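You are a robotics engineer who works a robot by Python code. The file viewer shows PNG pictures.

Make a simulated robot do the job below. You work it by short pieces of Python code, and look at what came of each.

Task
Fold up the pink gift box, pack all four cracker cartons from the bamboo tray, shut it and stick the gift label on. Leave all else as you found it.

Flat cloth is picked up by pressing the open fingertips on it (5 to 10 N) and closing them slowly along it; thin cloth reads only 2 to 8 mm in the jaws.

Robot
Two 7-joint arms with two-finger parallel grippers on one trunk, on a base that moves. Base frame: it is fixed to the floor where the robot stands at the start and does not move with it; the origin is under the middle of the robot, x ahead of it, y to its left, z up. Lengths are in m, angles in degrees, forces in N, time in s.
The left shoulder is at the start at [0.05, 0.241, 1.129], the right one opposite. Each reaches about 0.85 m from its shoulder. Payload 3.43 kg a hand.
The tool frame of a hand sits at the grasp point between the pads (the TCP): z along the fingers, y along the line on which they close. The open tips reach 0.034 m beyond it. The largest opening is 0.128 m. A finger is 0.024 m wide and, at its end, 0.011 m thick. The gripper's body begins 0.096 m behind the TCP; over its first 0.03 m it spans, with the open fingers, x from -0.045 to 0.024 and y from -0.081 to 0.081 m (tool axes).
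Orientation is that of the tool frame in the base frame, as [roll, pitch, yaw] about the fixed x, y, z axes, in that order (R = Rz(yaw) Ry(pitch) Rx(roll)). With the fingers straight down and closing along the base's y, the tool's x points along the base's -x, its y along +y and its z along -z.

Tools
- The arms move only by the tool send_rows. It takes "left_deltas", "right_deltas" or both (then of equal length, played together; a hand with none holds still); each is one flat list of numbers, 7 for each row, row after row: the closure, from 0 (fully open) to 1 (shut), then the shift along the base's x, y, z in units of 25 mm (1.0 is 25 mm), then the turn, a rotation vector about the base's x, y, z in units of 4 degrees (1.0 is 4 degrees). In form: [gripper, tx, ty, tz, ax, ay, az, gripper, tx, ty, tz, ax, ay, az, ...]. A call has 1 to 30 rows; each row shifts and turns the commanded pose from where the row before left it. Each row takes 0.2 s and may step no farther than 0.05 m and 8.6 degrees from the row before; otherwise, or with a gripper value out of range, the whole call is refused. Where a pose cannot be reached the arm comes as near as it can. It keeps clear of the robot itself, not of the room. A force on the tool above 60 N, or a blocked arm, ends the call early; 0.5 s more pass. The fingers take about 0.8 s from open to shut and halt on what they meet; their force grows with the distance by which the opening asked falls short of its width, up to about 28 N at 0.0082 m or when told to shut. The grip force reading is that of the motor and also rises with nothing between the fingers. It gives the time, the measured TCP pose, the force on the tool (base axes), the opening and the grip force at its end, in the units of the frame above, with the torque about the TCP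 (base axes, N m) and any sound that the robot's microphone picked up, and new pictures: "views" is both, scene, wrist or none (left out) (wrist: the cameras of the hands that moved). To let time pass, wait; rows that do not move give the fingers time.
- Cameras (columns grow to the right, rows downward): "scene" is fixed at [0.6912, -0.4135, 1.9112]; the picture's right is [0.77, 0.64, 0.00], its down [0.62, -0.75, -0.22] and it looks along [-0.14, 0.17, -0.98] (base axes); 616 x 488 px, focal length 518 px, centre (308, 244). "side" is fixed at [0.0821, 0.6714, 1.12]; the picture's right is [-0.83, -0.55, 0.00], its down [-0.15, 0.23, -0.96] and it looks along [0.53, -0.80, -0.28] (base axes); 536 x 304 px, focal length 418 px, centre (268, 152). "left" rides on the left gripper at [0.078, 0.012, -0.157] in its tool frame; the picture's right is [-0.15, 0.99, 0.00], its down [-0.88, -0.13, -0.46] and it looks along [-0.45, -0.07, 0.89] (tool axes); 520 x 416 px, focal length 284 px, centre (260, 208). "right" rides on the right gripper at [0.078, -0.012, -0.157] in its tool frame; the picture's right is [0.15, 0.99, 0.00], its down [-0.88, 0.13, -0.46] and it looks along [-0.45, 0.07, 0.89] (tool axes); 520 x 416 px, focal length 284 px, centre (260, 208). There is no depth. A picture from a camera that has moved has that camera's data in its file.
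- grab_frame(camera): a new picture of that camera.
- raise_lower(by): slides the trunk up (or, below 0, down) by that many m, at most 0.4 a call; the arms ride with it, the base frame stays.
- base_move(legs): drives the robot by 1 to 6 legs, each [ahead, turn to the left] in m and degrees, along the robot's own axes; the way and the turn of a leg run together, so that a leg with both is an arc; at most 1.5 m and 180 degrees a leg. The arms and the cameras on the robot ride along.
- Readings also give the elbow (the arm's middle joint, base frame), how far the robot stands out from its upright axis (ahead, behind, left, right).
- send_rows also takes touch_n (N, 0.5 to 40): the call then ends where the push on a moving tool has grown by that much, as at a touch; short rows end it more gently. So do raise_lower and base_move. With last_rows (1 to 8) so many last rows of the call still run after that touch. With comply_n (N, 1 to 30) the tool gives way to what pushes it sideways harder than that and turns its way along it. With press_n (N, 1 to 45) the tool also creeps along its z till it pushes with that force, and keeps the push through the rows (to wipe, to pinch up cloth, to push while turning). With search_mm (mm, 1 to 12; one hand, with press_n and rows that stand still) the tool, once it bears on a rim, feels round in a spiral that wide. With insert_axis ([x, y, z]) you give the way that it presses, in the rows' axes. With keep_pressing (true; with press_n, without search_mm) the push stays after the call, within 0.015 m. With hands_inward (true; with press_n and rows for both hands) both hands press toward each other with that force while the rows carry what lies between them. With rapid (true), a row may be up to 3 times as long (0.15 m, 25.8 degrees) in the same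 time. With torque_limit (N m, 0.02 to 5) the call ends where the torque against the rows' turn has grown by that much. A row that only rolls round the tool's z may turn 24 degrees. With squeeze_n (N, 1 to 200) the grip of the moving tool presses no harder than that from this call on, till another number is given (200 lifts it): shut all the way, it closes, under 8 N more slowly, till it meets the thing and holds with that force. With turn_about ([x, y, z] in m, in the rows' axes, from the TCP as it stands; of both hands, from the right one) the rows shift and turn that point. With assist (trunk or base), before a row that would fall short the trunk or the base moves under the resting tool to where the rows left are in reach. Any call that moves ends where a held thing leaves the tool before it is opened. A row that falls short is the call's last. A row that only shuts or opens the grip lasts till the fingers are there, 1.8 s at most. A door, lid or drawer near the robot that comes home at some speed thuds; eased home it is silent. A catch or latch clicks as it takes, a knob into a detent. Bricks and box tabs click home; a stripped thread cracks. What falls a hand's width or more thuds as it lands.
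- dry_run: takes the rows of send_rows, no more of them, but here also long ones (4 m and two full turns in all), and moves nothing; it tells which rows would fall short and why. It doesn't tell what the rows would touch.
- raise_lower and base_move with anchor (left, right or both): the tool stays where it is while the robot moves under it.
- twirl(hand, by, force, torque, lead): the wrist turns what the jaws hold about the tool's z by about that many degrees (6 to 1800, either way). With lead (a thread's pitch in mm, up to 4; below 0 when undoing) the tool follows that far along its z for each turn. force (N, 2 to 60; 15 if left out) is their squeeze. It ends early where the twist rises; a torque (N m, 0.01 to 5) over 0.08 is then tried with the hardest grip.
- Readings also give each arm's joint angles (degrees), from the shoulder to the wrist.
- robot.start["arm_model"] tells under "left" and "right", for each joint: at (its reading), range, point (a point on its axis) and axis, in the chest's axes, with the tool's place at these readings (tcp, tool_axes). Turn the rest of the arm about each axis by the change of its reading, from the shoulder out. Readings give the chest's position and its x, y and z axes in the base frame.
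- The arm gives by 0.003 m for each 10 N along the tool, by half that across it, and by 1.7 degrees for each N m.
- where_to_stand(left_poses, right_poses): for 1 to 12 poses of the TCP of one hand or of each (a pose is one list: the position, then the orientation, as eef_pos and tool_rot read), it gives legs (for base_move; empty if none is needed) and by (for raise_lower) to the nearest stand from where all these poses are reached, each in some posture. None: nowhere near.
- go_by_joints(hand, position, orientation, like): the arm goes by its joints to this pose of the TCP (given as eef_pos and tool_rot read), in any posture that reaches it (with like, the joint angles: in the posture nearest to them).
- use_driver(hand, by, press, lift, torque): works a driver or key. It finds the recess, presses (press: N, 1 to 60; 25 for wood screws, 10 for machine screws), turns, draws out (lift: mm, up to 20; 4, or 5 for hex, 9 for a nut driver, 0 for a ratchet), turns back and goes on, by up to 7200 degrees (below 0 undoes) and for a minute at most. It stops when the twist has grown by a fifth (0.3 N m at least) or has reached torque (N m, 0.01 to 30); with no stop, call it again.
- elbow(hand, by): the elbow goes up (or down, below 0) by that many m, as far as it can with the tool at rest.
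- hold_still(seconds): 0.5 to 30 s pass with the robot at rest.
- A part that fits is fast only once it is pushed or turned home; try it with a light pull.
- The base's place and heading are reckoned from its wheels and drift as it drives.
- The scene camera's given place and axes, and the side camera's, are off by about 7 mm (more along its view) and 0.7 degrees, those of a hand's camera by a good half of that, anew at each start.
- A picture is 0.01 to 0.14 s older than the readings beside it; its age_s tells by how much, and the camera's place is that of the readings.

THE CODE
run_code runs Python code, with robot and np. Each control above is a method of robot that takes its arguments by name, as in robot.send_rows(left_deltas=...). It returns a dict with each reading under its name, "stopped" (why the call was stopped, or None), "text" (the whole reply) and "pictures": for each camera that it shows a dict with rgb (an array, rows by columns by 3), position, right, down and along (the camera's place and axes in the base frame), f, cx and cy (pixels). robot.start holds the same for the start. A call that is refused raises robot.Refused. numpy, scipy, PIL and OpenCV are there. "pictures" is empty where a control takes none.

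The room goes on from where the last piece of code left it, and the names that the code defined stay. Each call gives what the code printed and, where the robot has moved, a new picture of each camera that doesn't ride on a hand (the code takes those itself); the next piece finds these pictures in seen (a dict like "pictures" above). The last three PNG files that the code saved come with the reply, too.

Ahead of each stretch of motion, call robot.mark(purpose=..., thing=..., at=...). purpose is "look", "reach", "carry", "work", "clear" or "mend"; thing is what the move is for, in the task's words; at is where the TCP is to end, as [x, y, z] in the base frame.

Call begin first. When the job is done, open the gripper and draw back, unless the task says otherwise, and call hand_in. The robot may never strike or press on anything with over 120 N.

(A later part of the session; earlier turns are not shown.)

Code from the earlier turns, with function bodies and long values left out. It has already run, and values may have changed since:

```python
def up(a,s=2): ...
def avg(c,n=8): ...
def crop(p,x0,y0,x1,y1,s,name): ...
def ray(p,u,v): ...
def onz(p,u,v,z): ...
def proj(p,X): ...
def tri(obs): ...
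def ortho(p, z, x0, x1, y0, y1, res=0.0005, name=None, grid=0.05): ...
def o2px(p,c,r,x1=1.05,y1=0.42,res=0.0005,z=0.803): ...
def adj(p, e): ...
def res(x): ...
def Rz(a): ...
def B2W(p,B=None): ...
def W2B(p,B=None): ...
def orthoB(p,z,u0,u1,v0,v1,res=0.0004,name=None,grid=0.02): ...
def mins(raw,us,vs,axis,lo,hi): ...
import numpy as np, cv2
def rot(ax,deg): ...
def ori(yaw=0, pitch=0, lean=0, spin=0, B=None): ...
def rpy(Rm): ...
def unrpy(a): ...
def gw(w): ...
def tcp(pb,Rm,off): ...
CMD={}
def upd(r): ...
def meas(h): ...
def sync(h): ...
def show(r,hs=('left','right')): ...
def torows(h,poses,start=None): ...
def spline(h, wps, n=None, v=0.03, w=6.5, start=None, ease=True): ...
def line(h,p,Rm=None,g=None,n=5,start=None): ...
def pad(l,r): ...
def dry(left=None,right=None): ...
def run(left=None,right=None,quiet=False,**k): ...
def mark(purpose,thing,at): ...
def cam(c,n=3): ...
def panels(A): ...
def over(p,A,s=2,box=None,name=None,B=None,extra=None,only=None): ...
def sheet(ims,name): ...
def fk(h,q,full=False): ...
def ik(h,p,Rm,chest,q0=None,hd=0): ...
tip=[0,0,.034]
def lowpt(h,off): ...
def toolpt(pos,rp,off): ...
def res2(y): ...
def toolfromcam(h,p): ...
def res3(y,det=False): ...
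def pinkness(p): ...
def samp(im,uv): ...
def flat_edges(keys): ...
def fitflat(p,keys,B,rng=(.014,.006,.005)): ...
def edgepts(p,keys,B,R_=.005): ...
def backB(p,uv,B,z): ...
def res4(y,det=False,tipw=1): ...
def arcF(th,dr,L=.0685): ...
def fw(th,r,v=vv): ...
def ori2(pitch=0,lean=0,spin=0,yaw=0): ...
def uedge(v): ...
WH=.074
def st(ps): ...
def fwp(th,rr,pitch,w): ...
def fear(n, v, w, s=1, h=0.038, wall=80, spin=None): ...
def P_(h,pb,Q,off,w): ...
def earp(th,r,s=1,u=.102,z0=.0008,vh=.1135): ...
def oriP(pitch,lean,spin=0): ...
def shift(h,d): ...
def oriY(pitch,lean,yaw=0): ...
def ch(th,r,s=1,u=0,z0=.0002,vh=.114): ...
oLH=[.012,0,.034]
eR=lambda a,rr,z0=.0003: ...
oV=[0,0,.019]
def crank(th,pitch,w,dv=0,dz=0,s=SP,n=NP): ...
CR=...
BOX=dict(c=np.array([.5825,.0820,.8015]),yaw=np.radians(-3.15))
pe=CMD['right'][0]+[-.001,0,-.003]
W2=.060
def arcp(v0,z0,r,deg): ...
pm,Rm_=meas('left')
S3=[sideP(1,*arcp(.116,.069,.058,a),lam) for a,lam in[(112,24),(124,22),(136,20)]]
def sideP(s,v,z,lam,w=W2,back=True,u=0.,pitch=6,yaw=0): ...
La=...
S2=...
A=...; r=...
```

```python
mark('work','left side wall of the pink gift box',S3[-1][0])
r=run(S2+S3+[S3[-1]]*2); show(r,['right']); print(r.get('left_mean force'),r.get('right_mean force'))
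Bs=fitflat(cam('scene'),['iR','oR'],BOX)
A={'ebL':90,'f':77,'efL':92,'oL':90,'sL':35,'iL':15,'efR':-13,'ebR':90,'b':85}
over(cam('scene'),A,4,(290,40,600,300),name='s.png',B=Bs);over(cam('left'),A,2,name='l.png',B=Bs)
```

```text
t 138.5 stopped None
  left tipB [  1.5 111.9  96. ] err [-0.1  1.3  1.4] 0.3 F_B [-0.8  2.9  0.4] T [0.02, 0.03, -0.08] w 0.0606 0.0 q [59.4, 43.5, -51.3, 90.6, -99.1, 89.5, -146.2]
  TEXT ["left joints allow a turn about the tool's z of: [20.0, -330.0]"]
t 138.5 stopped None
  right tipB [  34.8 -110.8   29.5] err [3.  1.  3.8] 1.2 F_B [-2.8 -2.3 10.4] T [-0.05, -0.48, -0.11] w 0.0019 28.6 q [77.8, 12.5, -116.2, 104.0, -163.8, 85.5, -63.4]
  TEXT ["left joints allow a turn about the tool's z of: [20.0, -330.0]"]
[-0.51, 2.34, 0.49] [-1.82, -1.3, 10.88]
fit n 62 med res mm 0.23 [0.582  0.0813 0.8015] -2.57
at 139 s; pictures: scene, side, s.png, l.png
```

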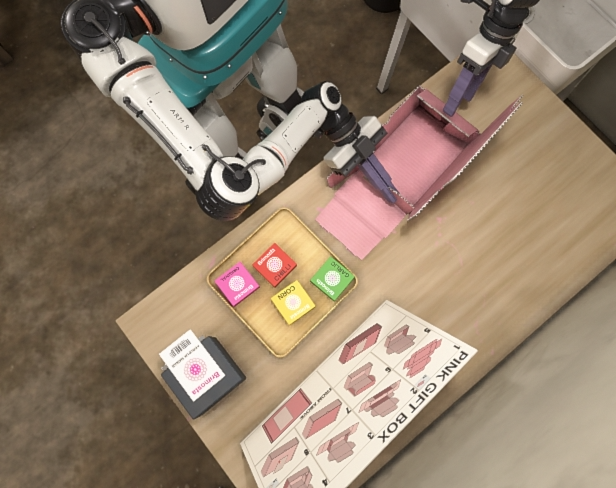

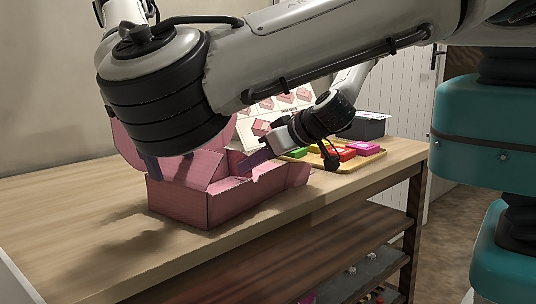

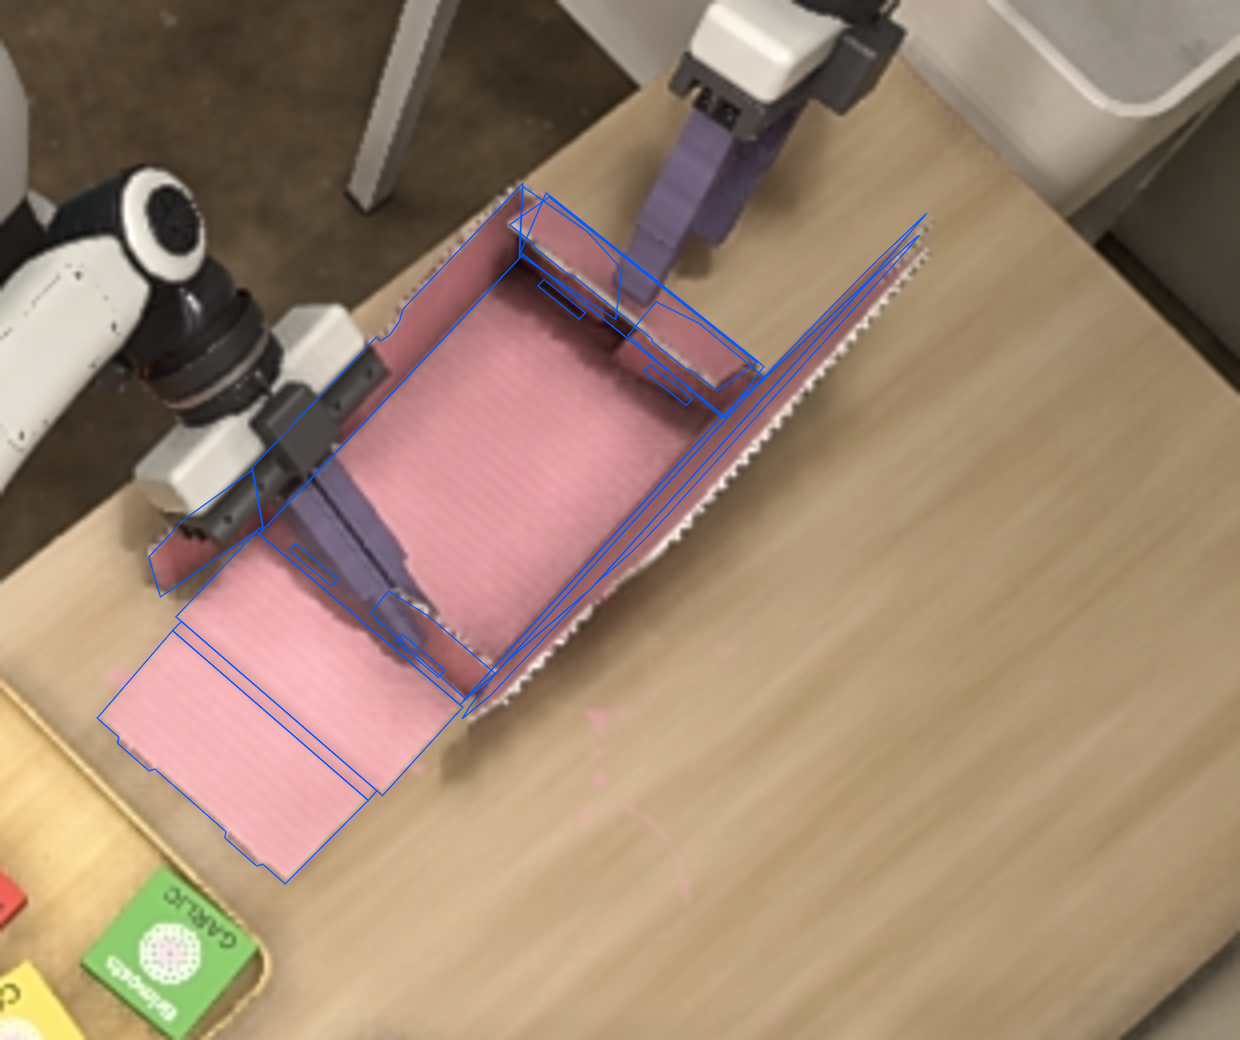

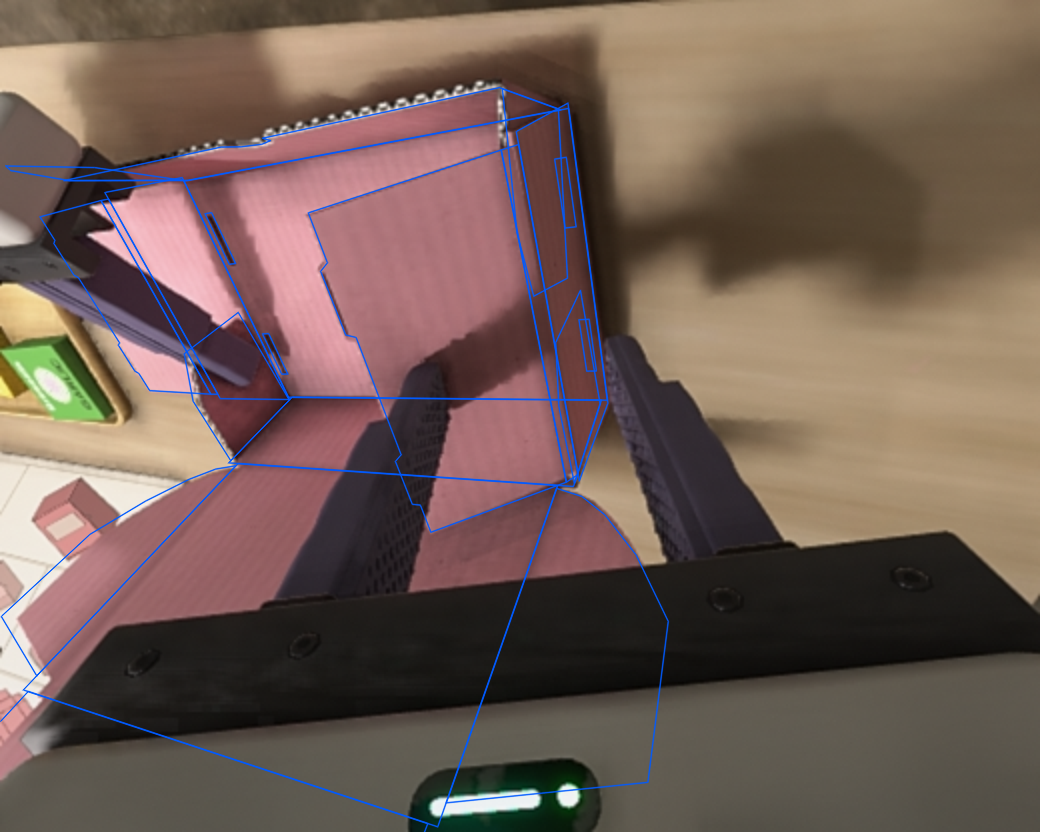

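```python
BOX=dict(c=np.array([.5822,.0816,.8015]),yaw=np.radians(-2.7))
def roll4(s,phis,vo=.1183,r=.049):
    out=[]
    for ph,lam in phis:
        t=np.radians(ph); v=.109-r*np.cos(t)-.0012*np.sin(t); z=.069-r*np.sin(t)+.0012*np.cos(t)
        out.append(sideP(s,v,z,lam,w=min(W2,(vo-v)/np.cos(np.radians(lam))),back=False))
    return out
S3b=[sideP(1,v,z,lam,back=False) for v,z,lam in[(.075,.098,19),(.068,.089,17),(.0635,.080,16),(.0615,.071,15)]]
S4=roll4(1,[(10,14),(20,13),(30,11.5),(40,10),(50,8)])
r=dry(S3b+S4+roll4(1,[(70,3),(90,0)]))
if 'short' not in r['text']:
    mark('work','left side wall of the pink gift box',S4[-1][0])
    r=run(S3b+S4+[S4[-1]]*3); show(r,['right']); print(r.get('left_mean force'),r.get('right_mean force'))
    Bs=fitflat(cam('scene'),['iR','oR'],BOX)
    A={'ebL':90,'f':84,'efL':92,'oL':90,'sL':90,'iL':50,'efR':-13,'ebR':90,'b':86}
    over(cam('scene'),A,4,(290,40,600,300),name='s.png',B=Bs);over(cam('left'),A,2,name='l.png',B=Bs)
```

```text
DRY every row is in reach
t 141.0 stopped None
  left tipB [ 0.8 93.5 49.6] err [-0.  -3.3 20.1] 1.3 F_B [-6.1 -1.  31.8] T [-0.31, 0.21, 0.0] w 0.0489 19.4 q [59.7, 37.6, -59.6, 91.8, -111.2, 89.8, -137.5]
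  TEXT ["left joints allow a turn about the tool's z of: [30.0, -330.0]"]
t 141.0 stopped None
  right tipB [  34.3 -110.9   29.3] err [3.  0.7 3.6] 1.3 F_B [ 2.3 -0.1  7.3] T [-0.1, -0.46, 0.02] w 0.0019 27.8 q [77.7, 12.5, -116.3, 103.7, -164.0, 85.0, -63.5]
  TEXT ["left joints allow a turn about the tool's z of: [30.0, -330.0]"]
[-6.29, -0.85, 32.7] [2.36, -0.3, 7.82]
fit n 60 med res mm 0.21 [0.5802 0.0805 0.8015] -1.74
at 141 s; pictures: scene, side, s.png, l.png
```

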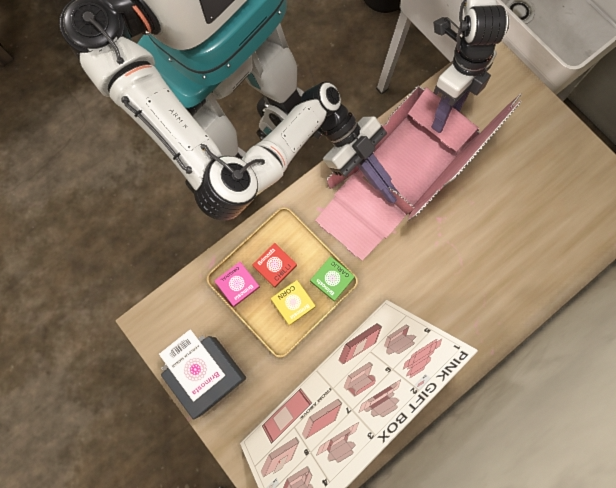

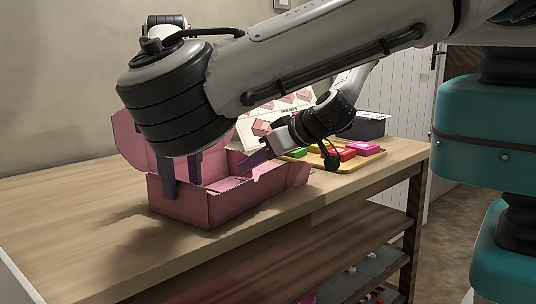

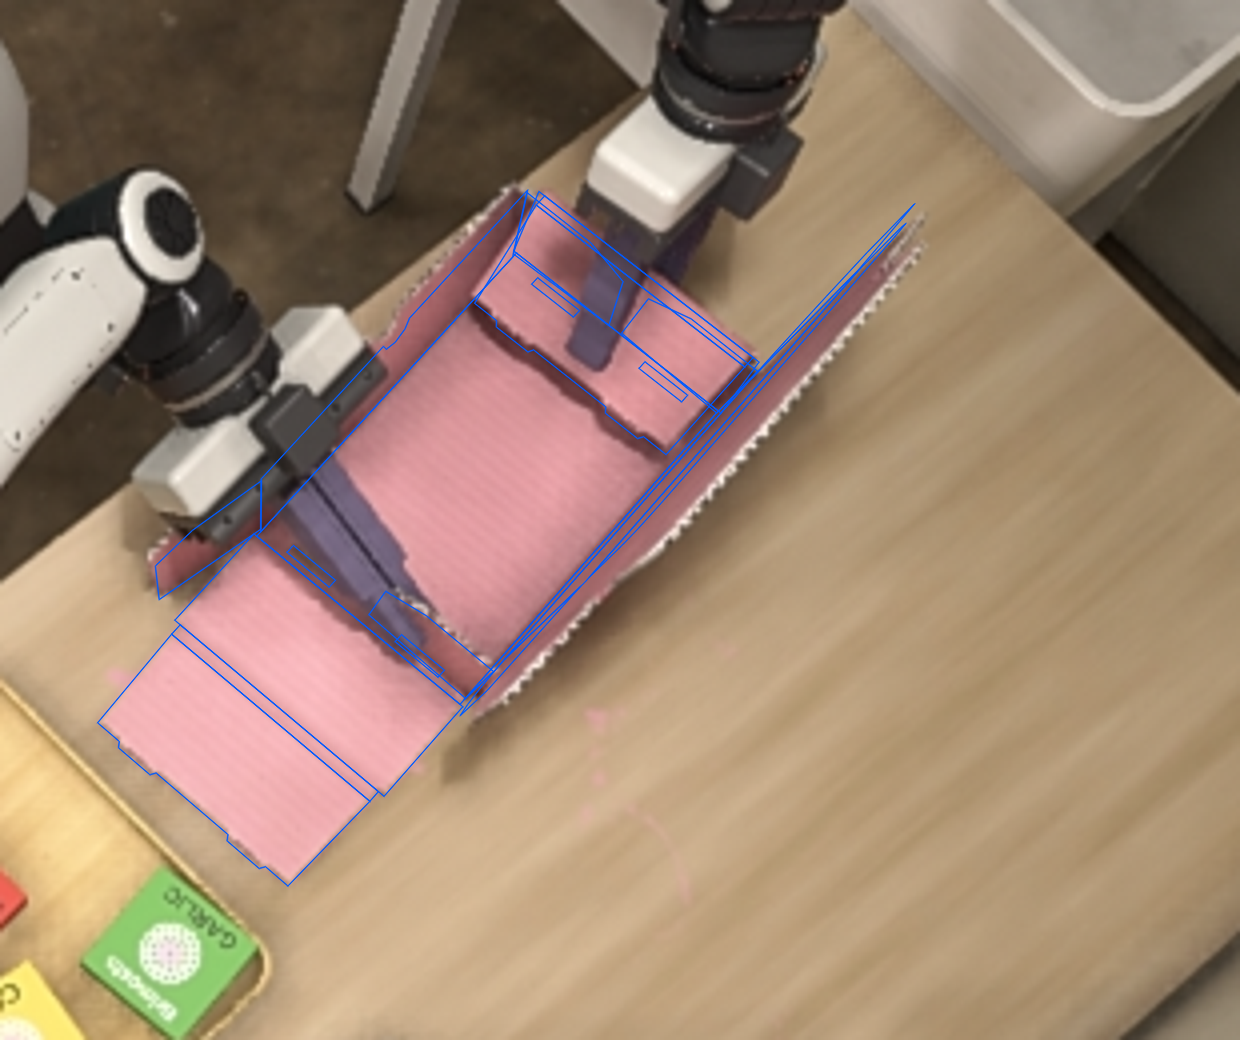

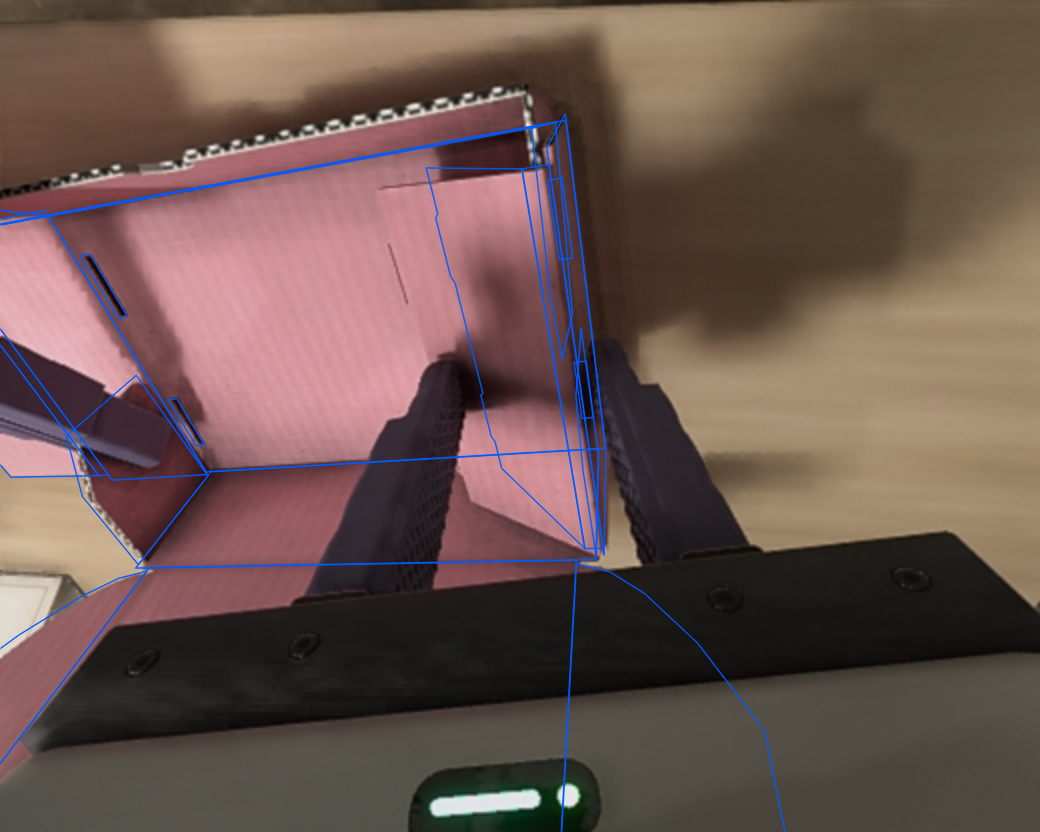

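```python
lib4=r'''
from scipy.spatial import cKDTree
def boxpts(lo,hi,st=.006):
    ax=[np.linspace(a,b,max(2,int((b-a)/st)+1)) for a,b in zip(lo,hi)]; G=np.stack(np.meshgrid(*ax,indexing='ij'),-1).reshape(-1,3)
    return G[(np.isclose(G,lo)|np.isclose(G,hi)).any(1)]
_a=np.linspace(0,6.283,40); _W=np.array([[.047*np.cos(t),.047*np.sin(t),z] for t in _a for z in np.arange(-.28,-.16,.008)])
_BODY=np.vstack([boxpts([-.026,-.081,-.165],[.026,.081,-.096]),boxpts([-.048,-.02,-.15],[-.026,.02,-.096]),_W])
def handpts(h,pose,parts='fbc'):
    p,Q,g=pose; w=.128*(1-g); L=[]; s=1 if h=='left' else -1
    if 'f' in parts:
        for k in(1,-1):
            for z0,z1,t in((.005,.034,.011),(-.04,.005,.017),(-.096,-.04,.022)):
                a,b=sorted([k*w/2,k*(w/2+t)]); L.append(boxpts([-.012,a,z0],[.012,b,z1],.004))
    if 'b' in parts: L.append(_BODY)
    if 'c' in parts: L.append(boxpts([.04,s*.012-.022,-.2],[.105,s*.012+.022,-.145]))
    return np.vstack(L)@Q.T+p
def panelpts(A,only=None,B=None,st=.003):
    L=[]
    for n,P in panels(A).items():
        if n.startswith('slot') or (only and n not in only): continue
        c=P.mean(0)
        for a,b in zip(P,np.roll(P,-1,0)):
            m=max(2,int(np.linalg.norm(b-a)/st)); e=a+(b-a)*np.linspace(0,1,m)[:,None]; k=max(2,int(np.linalg.norm(e-c,axis=1).max()/st))
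            L.append((c+(e-c)[None]*np.linspace(0,1,k)[:,None,None]).reshape(-1,3))
    return B2W(np.vstack(L),B)
def clear(h,path,pts,parts='fbc'):
    T=cKDTree(pts); return [int(T.query(handpts(h,p,parts))[0].min()*1000) for p in path]
def hands(Lp,Rp):
    Lp,Rp=pad(Lp,Rp); return [int(cKDTree(handpts('left',a)).query(handpts('right',b))[0].min()*1000) for a,b in zip(Lp,Rp)]
def lowz(h,path,parts='bc'): return [int((handpts(h,p,parts)[:,2].min()-.8015)*1000) for p in path]
'''
exec(lib4)
BOX=dict(c=np.array([.5805,.0808,.8015]),yaw=np.radians(-1.85))
e=sideP(1,.0665,.053,11,w=.0528,back=False,u=.002)
mark('mend','left side wall of the pink gift box',e[0])
r=run(line('left',e[0],e[1],e[2],n=4)+[e]*3); show(r,['right']); print(r.get('left_mean force'),r.get('right_mean force'))
Bs=fitflat(cam('scene'),['iR','oR'],BOX)
A={'ebL':90,'f':75,'efL':92,'oL':90,'sL':70,'iL':45,'efR':-13,'ebR':90,'b':86}
over(cam('left'),A,2,name='l.png',B=Bs)
def fpin(wall,w,v=-.07,h=.036,dn=0): return fear(w/2+dn,-v,w,s=-1,h=h,wall=wall)
pm,Rm_=meas('right')
Ra=spline('right',[(pm-Rm_[:,2]*.03+[0,0,.012],Rm_,gw(.022)),P_('right',[-.035,-.105,.092],ori2(pitch=38,spin=-25),tip,.026),fpin(75,.032,h=.085),fpin(75,.03)],v=.022,start=(CMD['right'][0],CMD['right'][1],gw(.02)))
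print(hands([CMD['left']],Ra)); print(clear('right',Ra,panelpts(A,['f','efR','l','b','dR','oL','iL','t']))); r=dry(right=Ra+[fpin(89,0)])
```

```text
t 143.6 stopped None
  left tipB [ 1.7 93.5 47.1] err [-0.6  1.2 -0.9] 0.3 F_B [-1.2 -2.   1. ] T [-0.09, 0.05, 0.02] w 0.0529 1.0 q [59.2, 38.4, -58.7, 91.8, -109.5, 89.1, -137.9]
  TEXT ["left joints allow a turn about the tool's z of: [30.0, -330.0]"]
t 143.6 stopped None
  right tipB [  34.4 -110.4   29.4] err [3.1 1.  3.7] 1.2 F_B [-1.1 -0.6  9.8] T [-0.08, -0.45, -0.06] w 0.0019 27.7 q [77.8, 12.5, -116.2, 104.0, -163.8, 85.4, -63.5]
  TEXT ["left joints allow a turn about the tool's z of: [30.0, -330.0]"]
[-0.17, -0.54, 0.53] [-1.53, -1.0, 10.28]
fit n 60 med res mm 0.18 [0.5803 0.0805 0.8015] -1.76
[88, 84, 82, 79, 78, 81, 85, 87, 86, 83, 79, 76, 73, 71, 69, 70, 71, 74, 79, 85, 88, 85, 82, 79]
[25, 36, 40, 44, 48, 49, 47, 43, 36, 28, 21, 14, 9, 10, 12, 14, 16, 18, 20, 22, 21, 15, 15, 14]
DRY every row is in reach
at 144 s; pictures: scene, side, l.png
```

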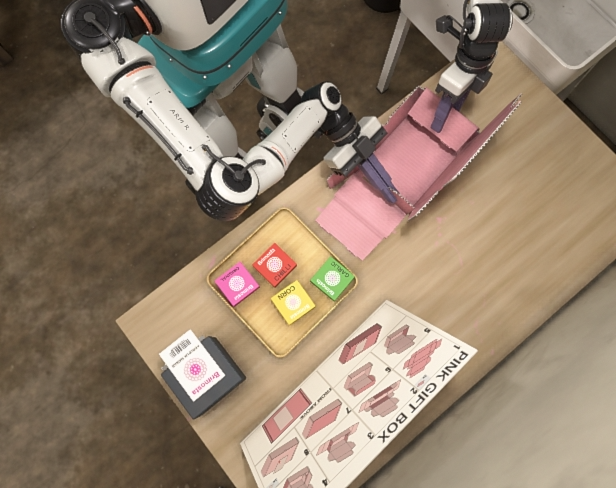

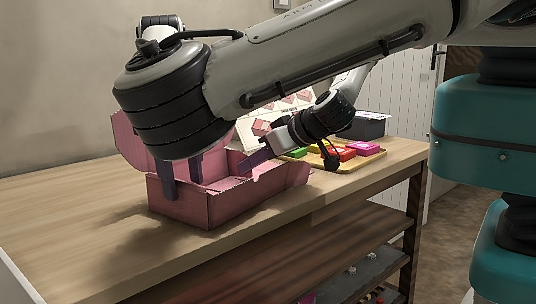

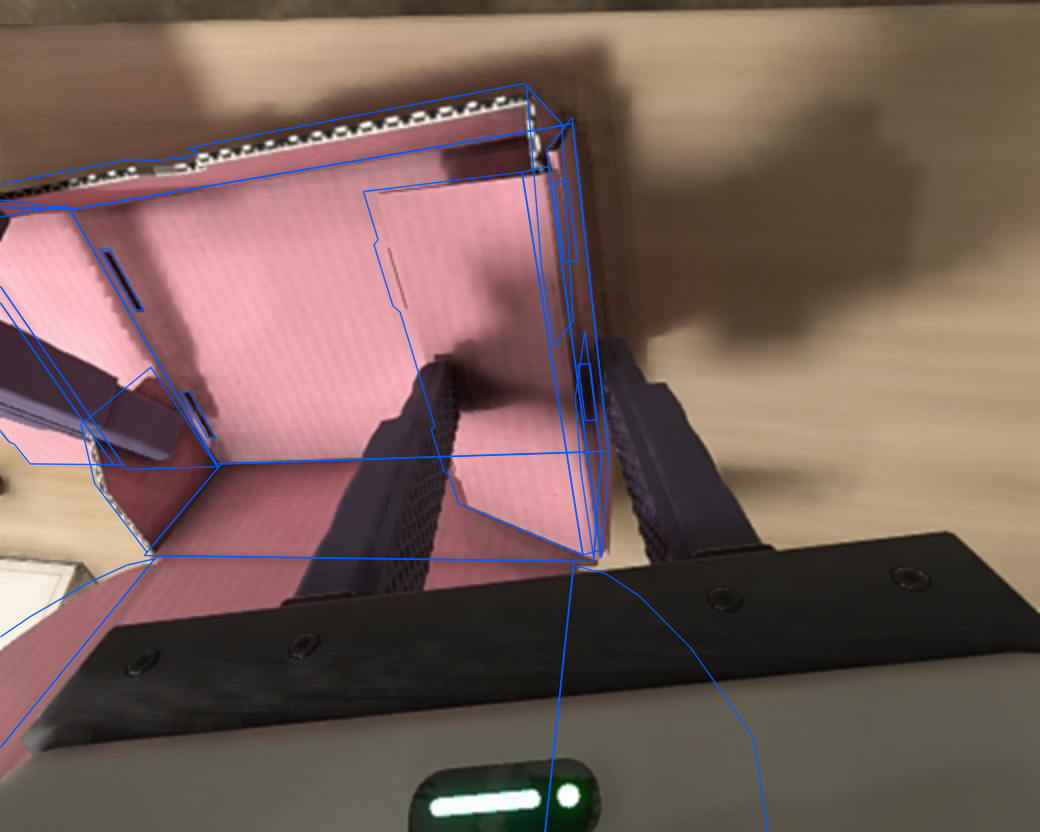

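```python
a=cam('left',6); sheet([over(a,None,9,(215,35,305,135)),over(a,None,9,(235,215,325,300))],'l.png')
over(cam('side',6),None,12,(135,140,255,240),name='s.png'); over(cam('scene',6),None,10,(395,75,505,175),name='c.png')
```

```text
at 144 s; pictures: l.png, s.png, c.png
```

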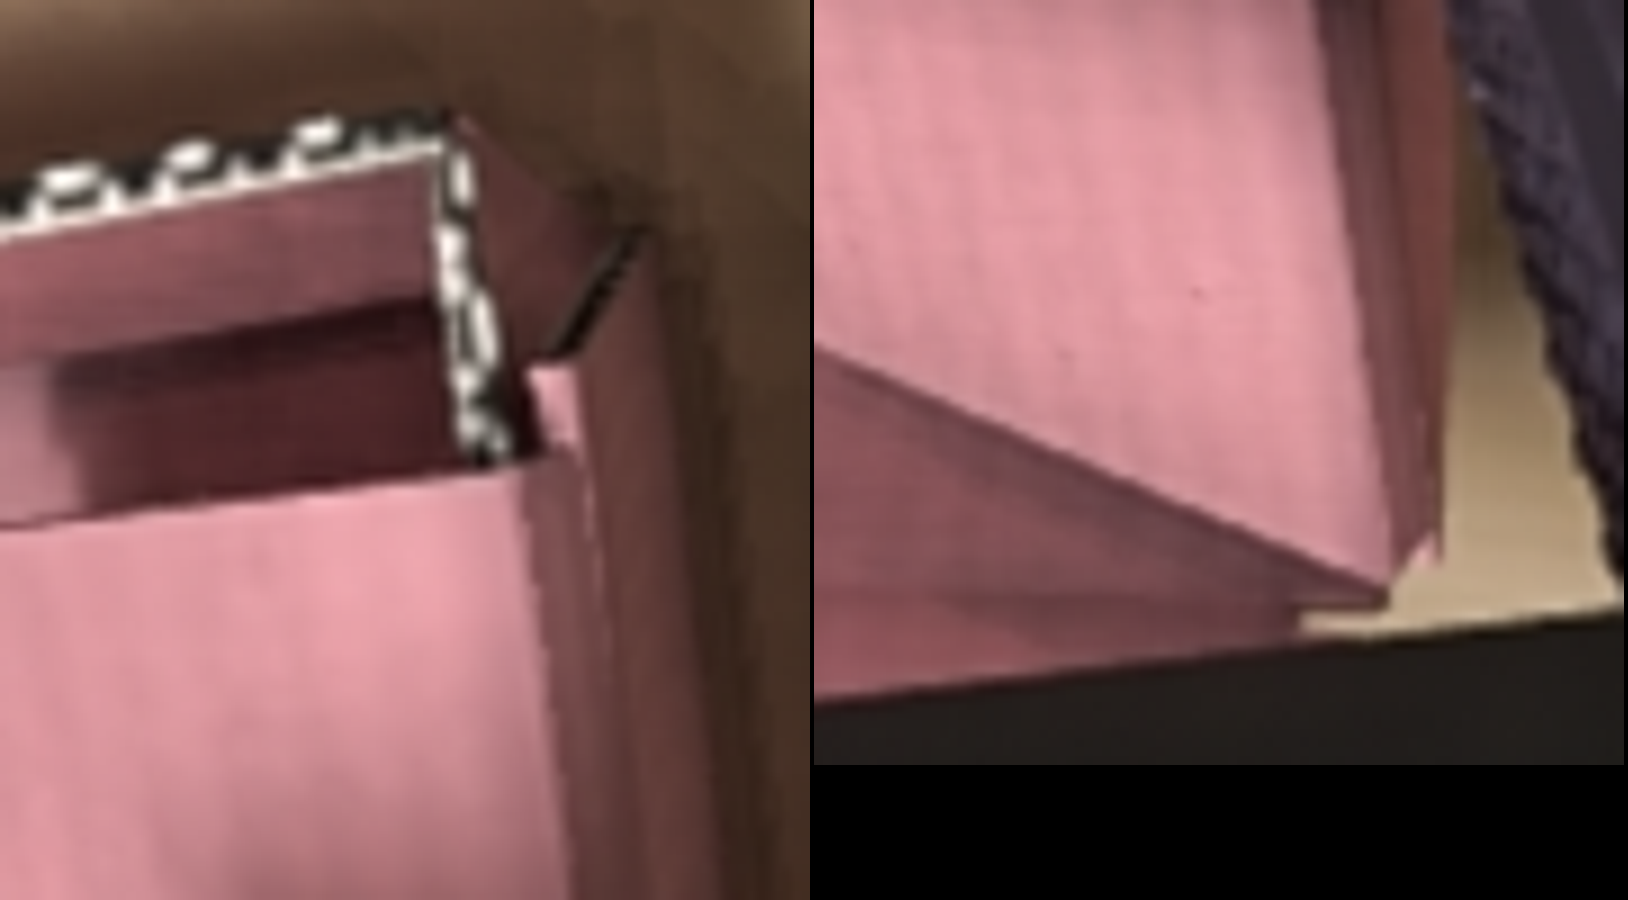

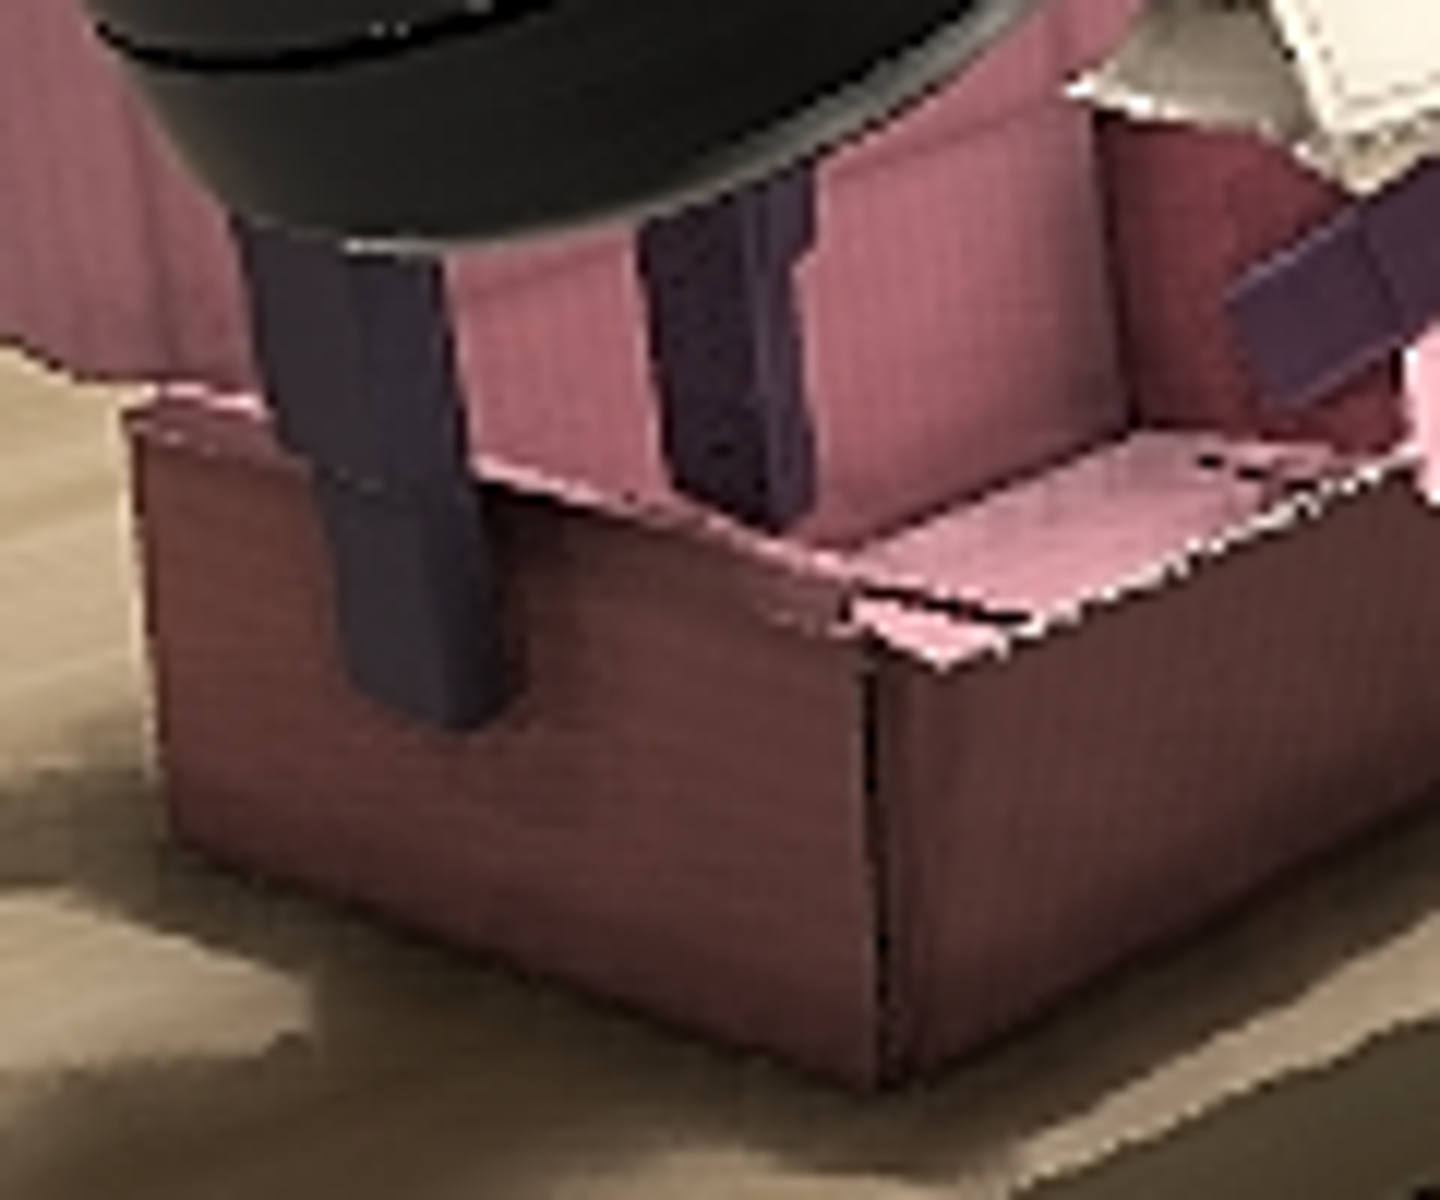

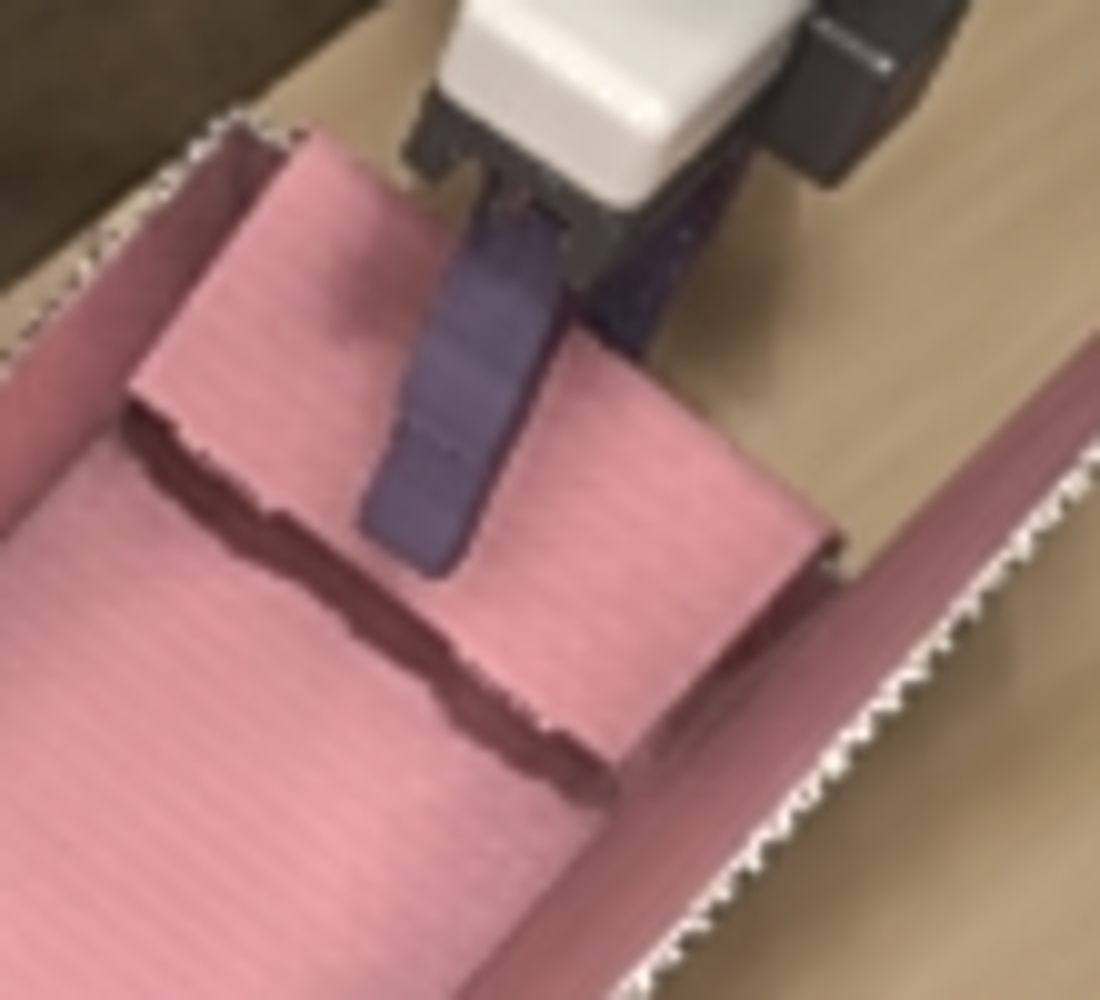

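```python
def both(tb,tf,dz=0,gap=0,pitch=10,v=-.112):
    t=np.radians(tb); c=np.array([.074+.057*np.cos(t)-.058*np.sin(t),v,.001+.057*np.sin(t)+.058*np.cos(t)+dz])
    Q=ori2(pitch=pitch,spin=-90); cp,sp=np.cos(np.radians(pitch)),np.sin(np.radians(pitch))
    w=.09
    for i in range(5):
        zn=c[2]-dz-(w+.008)*sp; zc=zn if tf>90-pitch else .067
        un=-.0752-(zc-.001)/np.tan(np.radians(tf))+(zc-zn)*np.tan(np.radians(pitch))-gap; w=(c[0]-un)/cp-.008
    return (tcp(c,Q,[0,w/2+.008,.0335]),Q,gw(w))
for a in[(76,76),(82,82),(88,88)]: print(a,.128*(1-both(*a)[2]))
# back along the wall's arc before letting go
hp=B2W([.074,-.1128,.001]); ax=Rz(BOX['yaw'])[:,1]; p,Q,g=CMD['right']; pm,Rm_=meas('right')
R0=[(hp+rot(ax,a)@(p+(pm-p)*k-hp),rot(ax,a)@Q,1.) for a,k in[(3,.3),(6,.6),(8,.8)]]
p1,Q1_,_=R0[-1]
Ra=spline('right',[(p1-Q1_[:,2]*.02+[0,0,.018],Q1_,gw(.024)),P_('right',[-.02,-.112,.105],ori2(pitch=32,spin=-30),tip,.05),both(76,76,dz=.034,gap=.008),both(76,76,dz=.008,gap=.008)],v=.022,start=(p1,Q1_,gw(.02)))
A={'ebL':90,'f':77,'efL':92,'oL':90,'sL':30,'iL':87,'efR':-13,'ebR':88,'b':76}
print(hands([CMD['left']],Ra)); print(clear('right',Ra,panelpts(A,['f','efR','l','b','dR','oL','iL','t'])),clear('right',Ra,panelpts(A,['ebR'])))
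r=dry(right=R0+Ra+[both(88,88)])
if 'short' not in r['text']:
    mark('mend','back wall of the pink gift box',p1); r=run(right=R0); r=run(right=[(p1,Q1_,gw(.02))],quiet=True)
    mark('mend','front and back walls of the pink gift box',Ra[-1][0]); r=run(right=Ra); show(r,['left'])
    Bs=fitflat(cam('scene'),['iR','oR'],BOX)
    over(cam('scene'),A,4,(290,40,600,300),name='s.png',B=Bs);over(cam('right'),A,2,name='r.png',B=Bs);over(cam('left'),A,2,name='l.png',B=Bs)
```

```text
(76, 76) 0.11387653974517259
(82, 82) 0.09977179853242568
(88, 88) 0.08816236096614918
[69, 68, 67, 68, 72, 75, 78, 79, 79, 77, 76, 78, 82, 86, 91, 88, 78, 70, 64, 61, 60, 59, 56]
[45, 53, 61, 68, 69, 68, 65, 60, 55, 49, 44, 38, 32, 26, 21, 18, 15, 14, 14, 14, 15, 7, 6] [5, 6, 8, 14, 25, 37, 47, 54, 56, 55, 55, 54, 52, 51, 49, 46, 44, 41, 38, 35, 32, 22, 7]
DRY every row is in reach
t 144.7 stopped None
  right tipB [  39.8 -110.5   33.6] err [ 1.8 -0.1 -0.4] 1.1 F_B [-2.8 -1.3  4.9] T [-0.19, -0.57, -0.05] w 0.0019 28.0 q [80.9, 14.3, -111.7, 102.9, -152.4, 80.3, -70.3]
  TEXT ["right joints allow a turn about the tool's z of: [260.0, -130.0]"]
t 151.6 stopped None
  right tipB [ -36.3 -112.    63.1] err [-0.3 -0.  -2.8] 0.3 F_B [-0.5 -0.2 -0.9] T [0.0, -0.03, 0.02] w 0.1217 0.2 q [71.2, 17.0, -77.3, 96.4, -117.4, 96.4, -13.2]
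  TEXT ["right joints allow a turn about the tool's z of: [200.0, -160.0]"]
t 151.6 stopped None
  left tipB [ 2.5 94.  47.2] err [ 0.2  1.5 -0.8] 0.3 F_B [1.2 0.2 1.5] T [-0.04, -0.03, 0.01] w 0.0528 0.3 q [59.2, 38.3, -58.8, 91.8, -109.6, 89.1, -137.7]
  TEXT ["right joints allow a turn about the tool's z of: [200.0, -160.0]"]
fit n 60 med res mm 0.26 [0.5821 0.0811 0.8015] -1.96
at 152 s; pictures: scene, side, s.png, r.png, l.png
```

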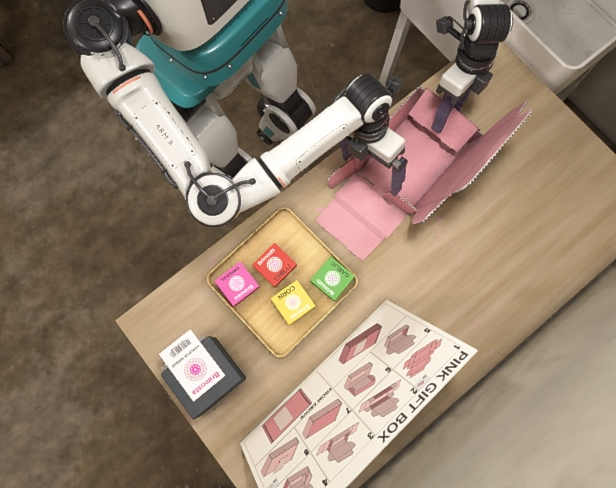

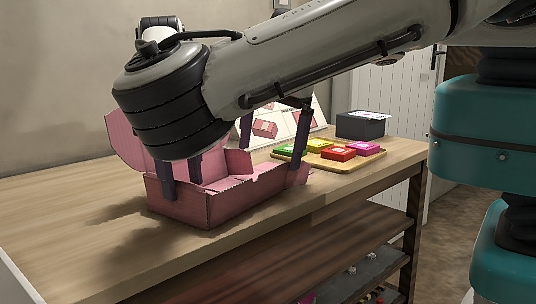

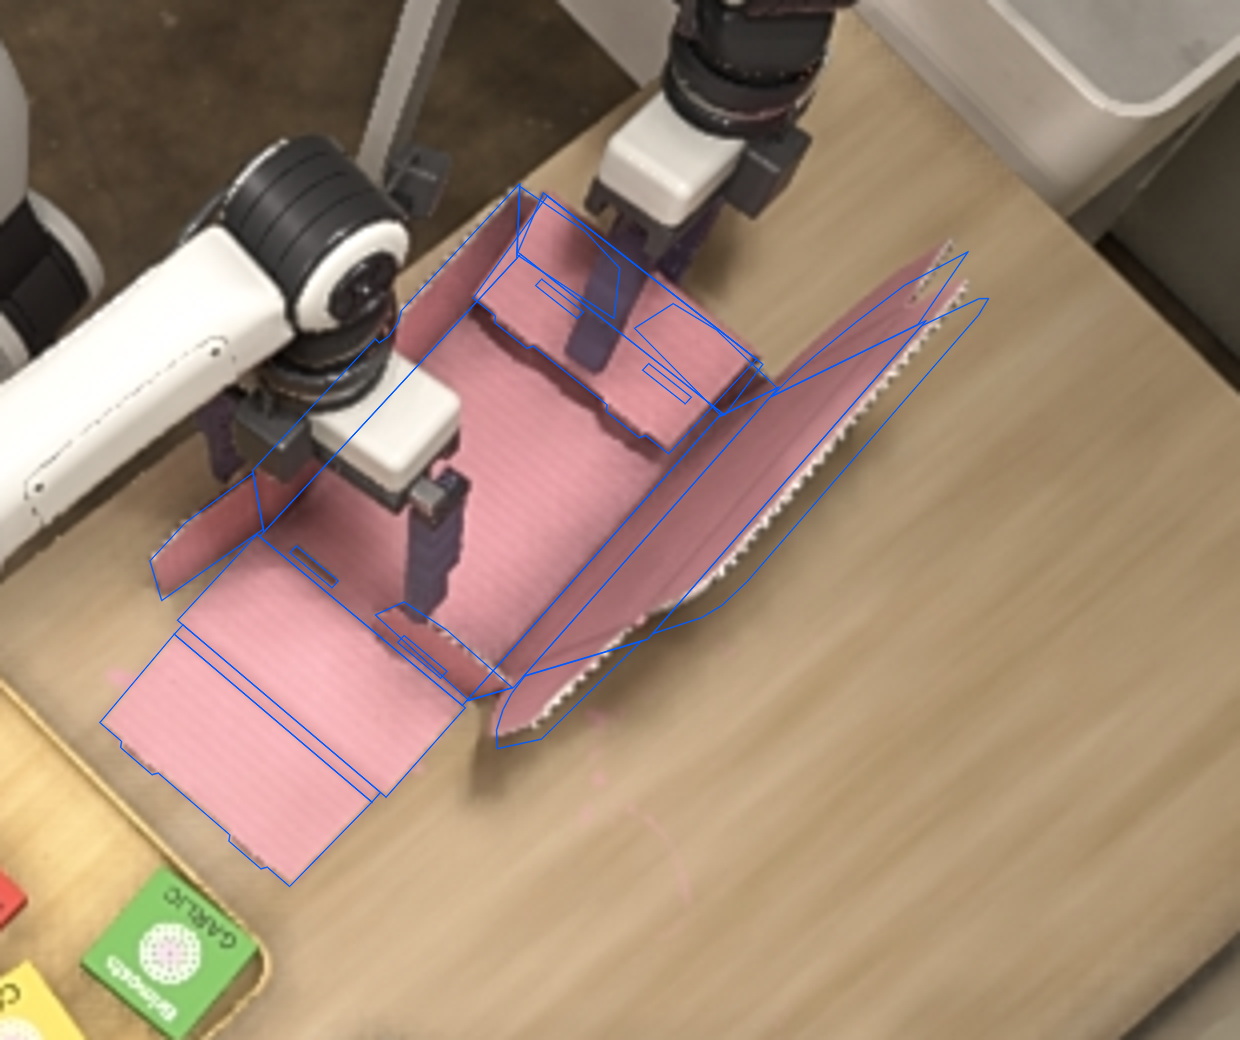

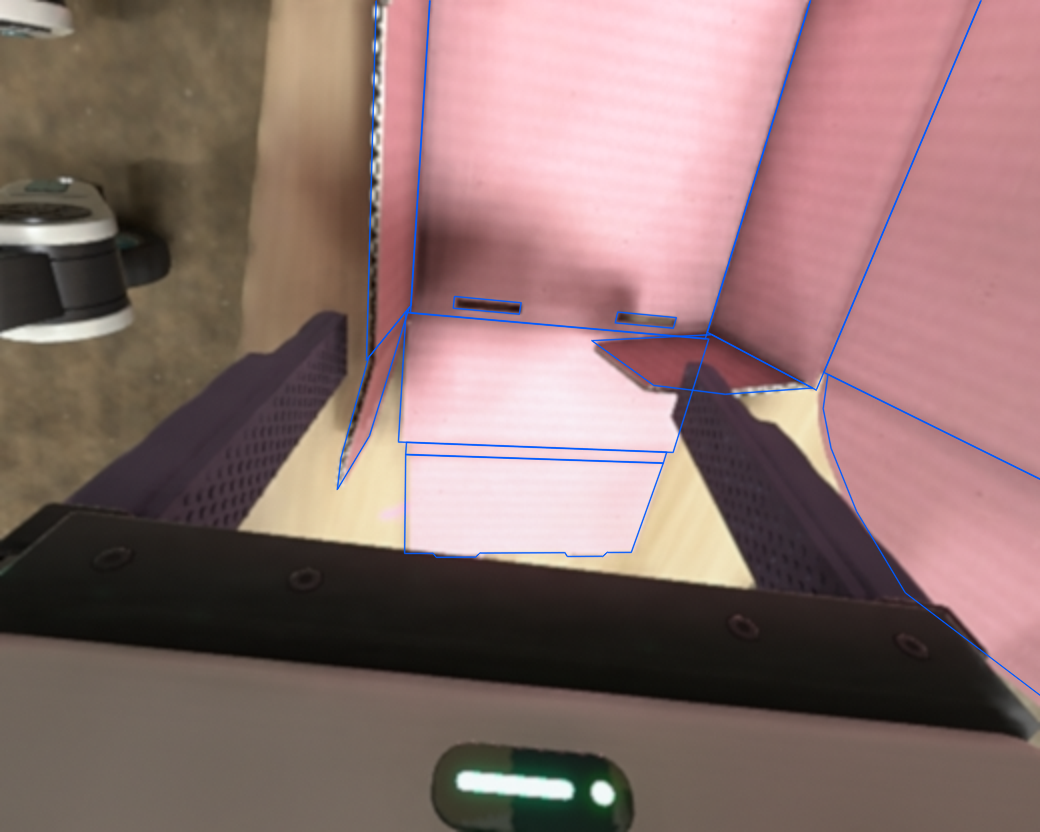

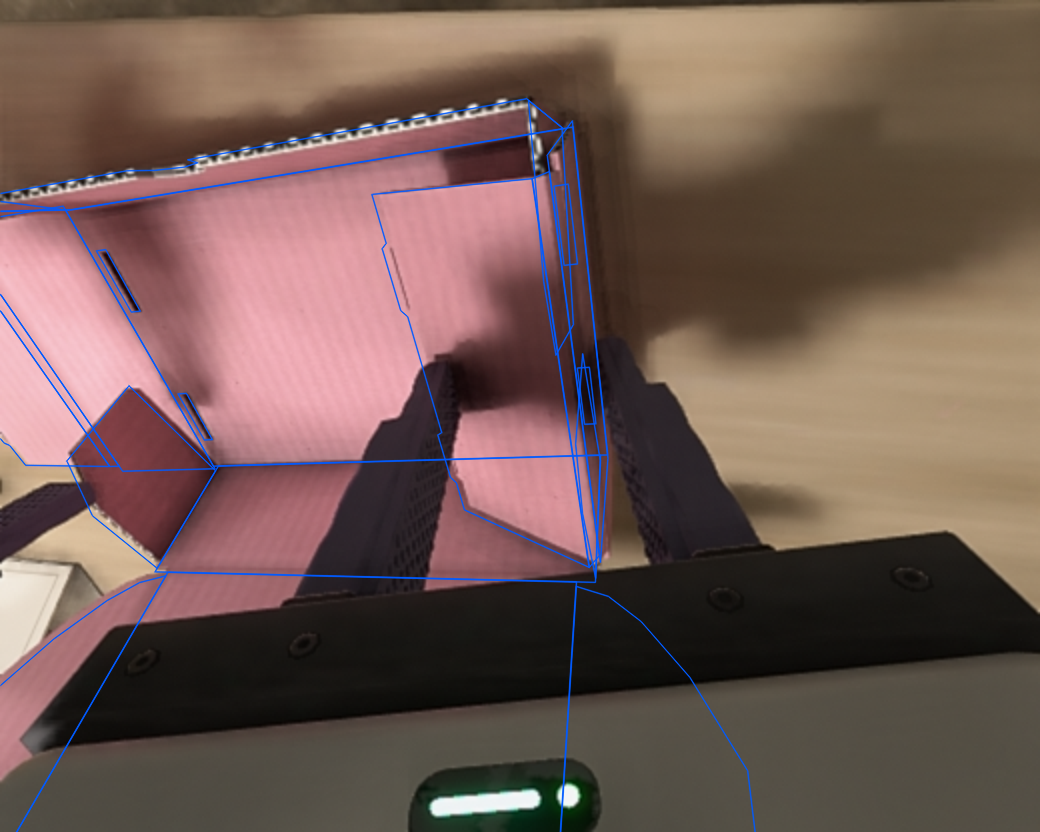

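```python
BOX=dict(c=np.array([.5818,.0810,.8015]),yaw=np.radians(-1.95)); shift('right',[-.3,0,-2.0])
Rp=[both(79,77,dz=.004,gap=.004),both(79,78,dz=.001,gap=.001),both(80.5,80),both(82.5,82),both(84.5,84.5),both(86.5,86.5),both(88,88),both(89,89)]
mark('work','front and back walls of the pink gift box',Rp[-1][0]); r=run(right=Rp+[Rp[-1]]*3); show(r,['left']); print(r.get('left_mean force'),r.get('right_mean force'))
A.update(f=88,b=88)
Bs=fitflat(cam('scene'),['iR','oR'],BOX)
over(cam('scene'),A,4,(290,40,600,300),name='s.png',B=Bs);over(cam('right'),A,2,name='r.png',B=Bs);over(cam('left'),A,2,name='l.png',B=Bs)
```

```text
t 154.2 stopped None
  right tipB [ -33.4 -113.1   49.7] err [-0.3 -1.   0.1] 0.4 F_B [-0.5  0.1  0.3] T [0.02, -0.02, 0.0] w 0.0863 0.5 q [70.3, 16.9, -78.3, 94.9, -118.6, 94.7, -13.9]
  TEXT ["right joints allow a turn about the tool's z of: [200.0, -160.0]"]
t 154.2 stopped None
  left tipB [ 0.8 94.  47.1] err [-0.1  1.6 -0.9] 0.4 F_B [-0.2  1.   0.6] T [-0.01, 0.03, 0.01] w 0.053 1.0 q [59.2, 38.3, -58.8, 91.8, -109.6, 89.2, -137.7]
  TEXT ["right joints allow a turn about the tool's z of: [200.0, -160.0]"]
[0.52, 0.28, 1.53] [-1.01, -0.15, 3.03]
fit n 57 med res mm 0.17 [0.5844 0.0807 0.8015] 0.11
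at 154 s; pictures: scene, side, s.png, r.png, l.png
```

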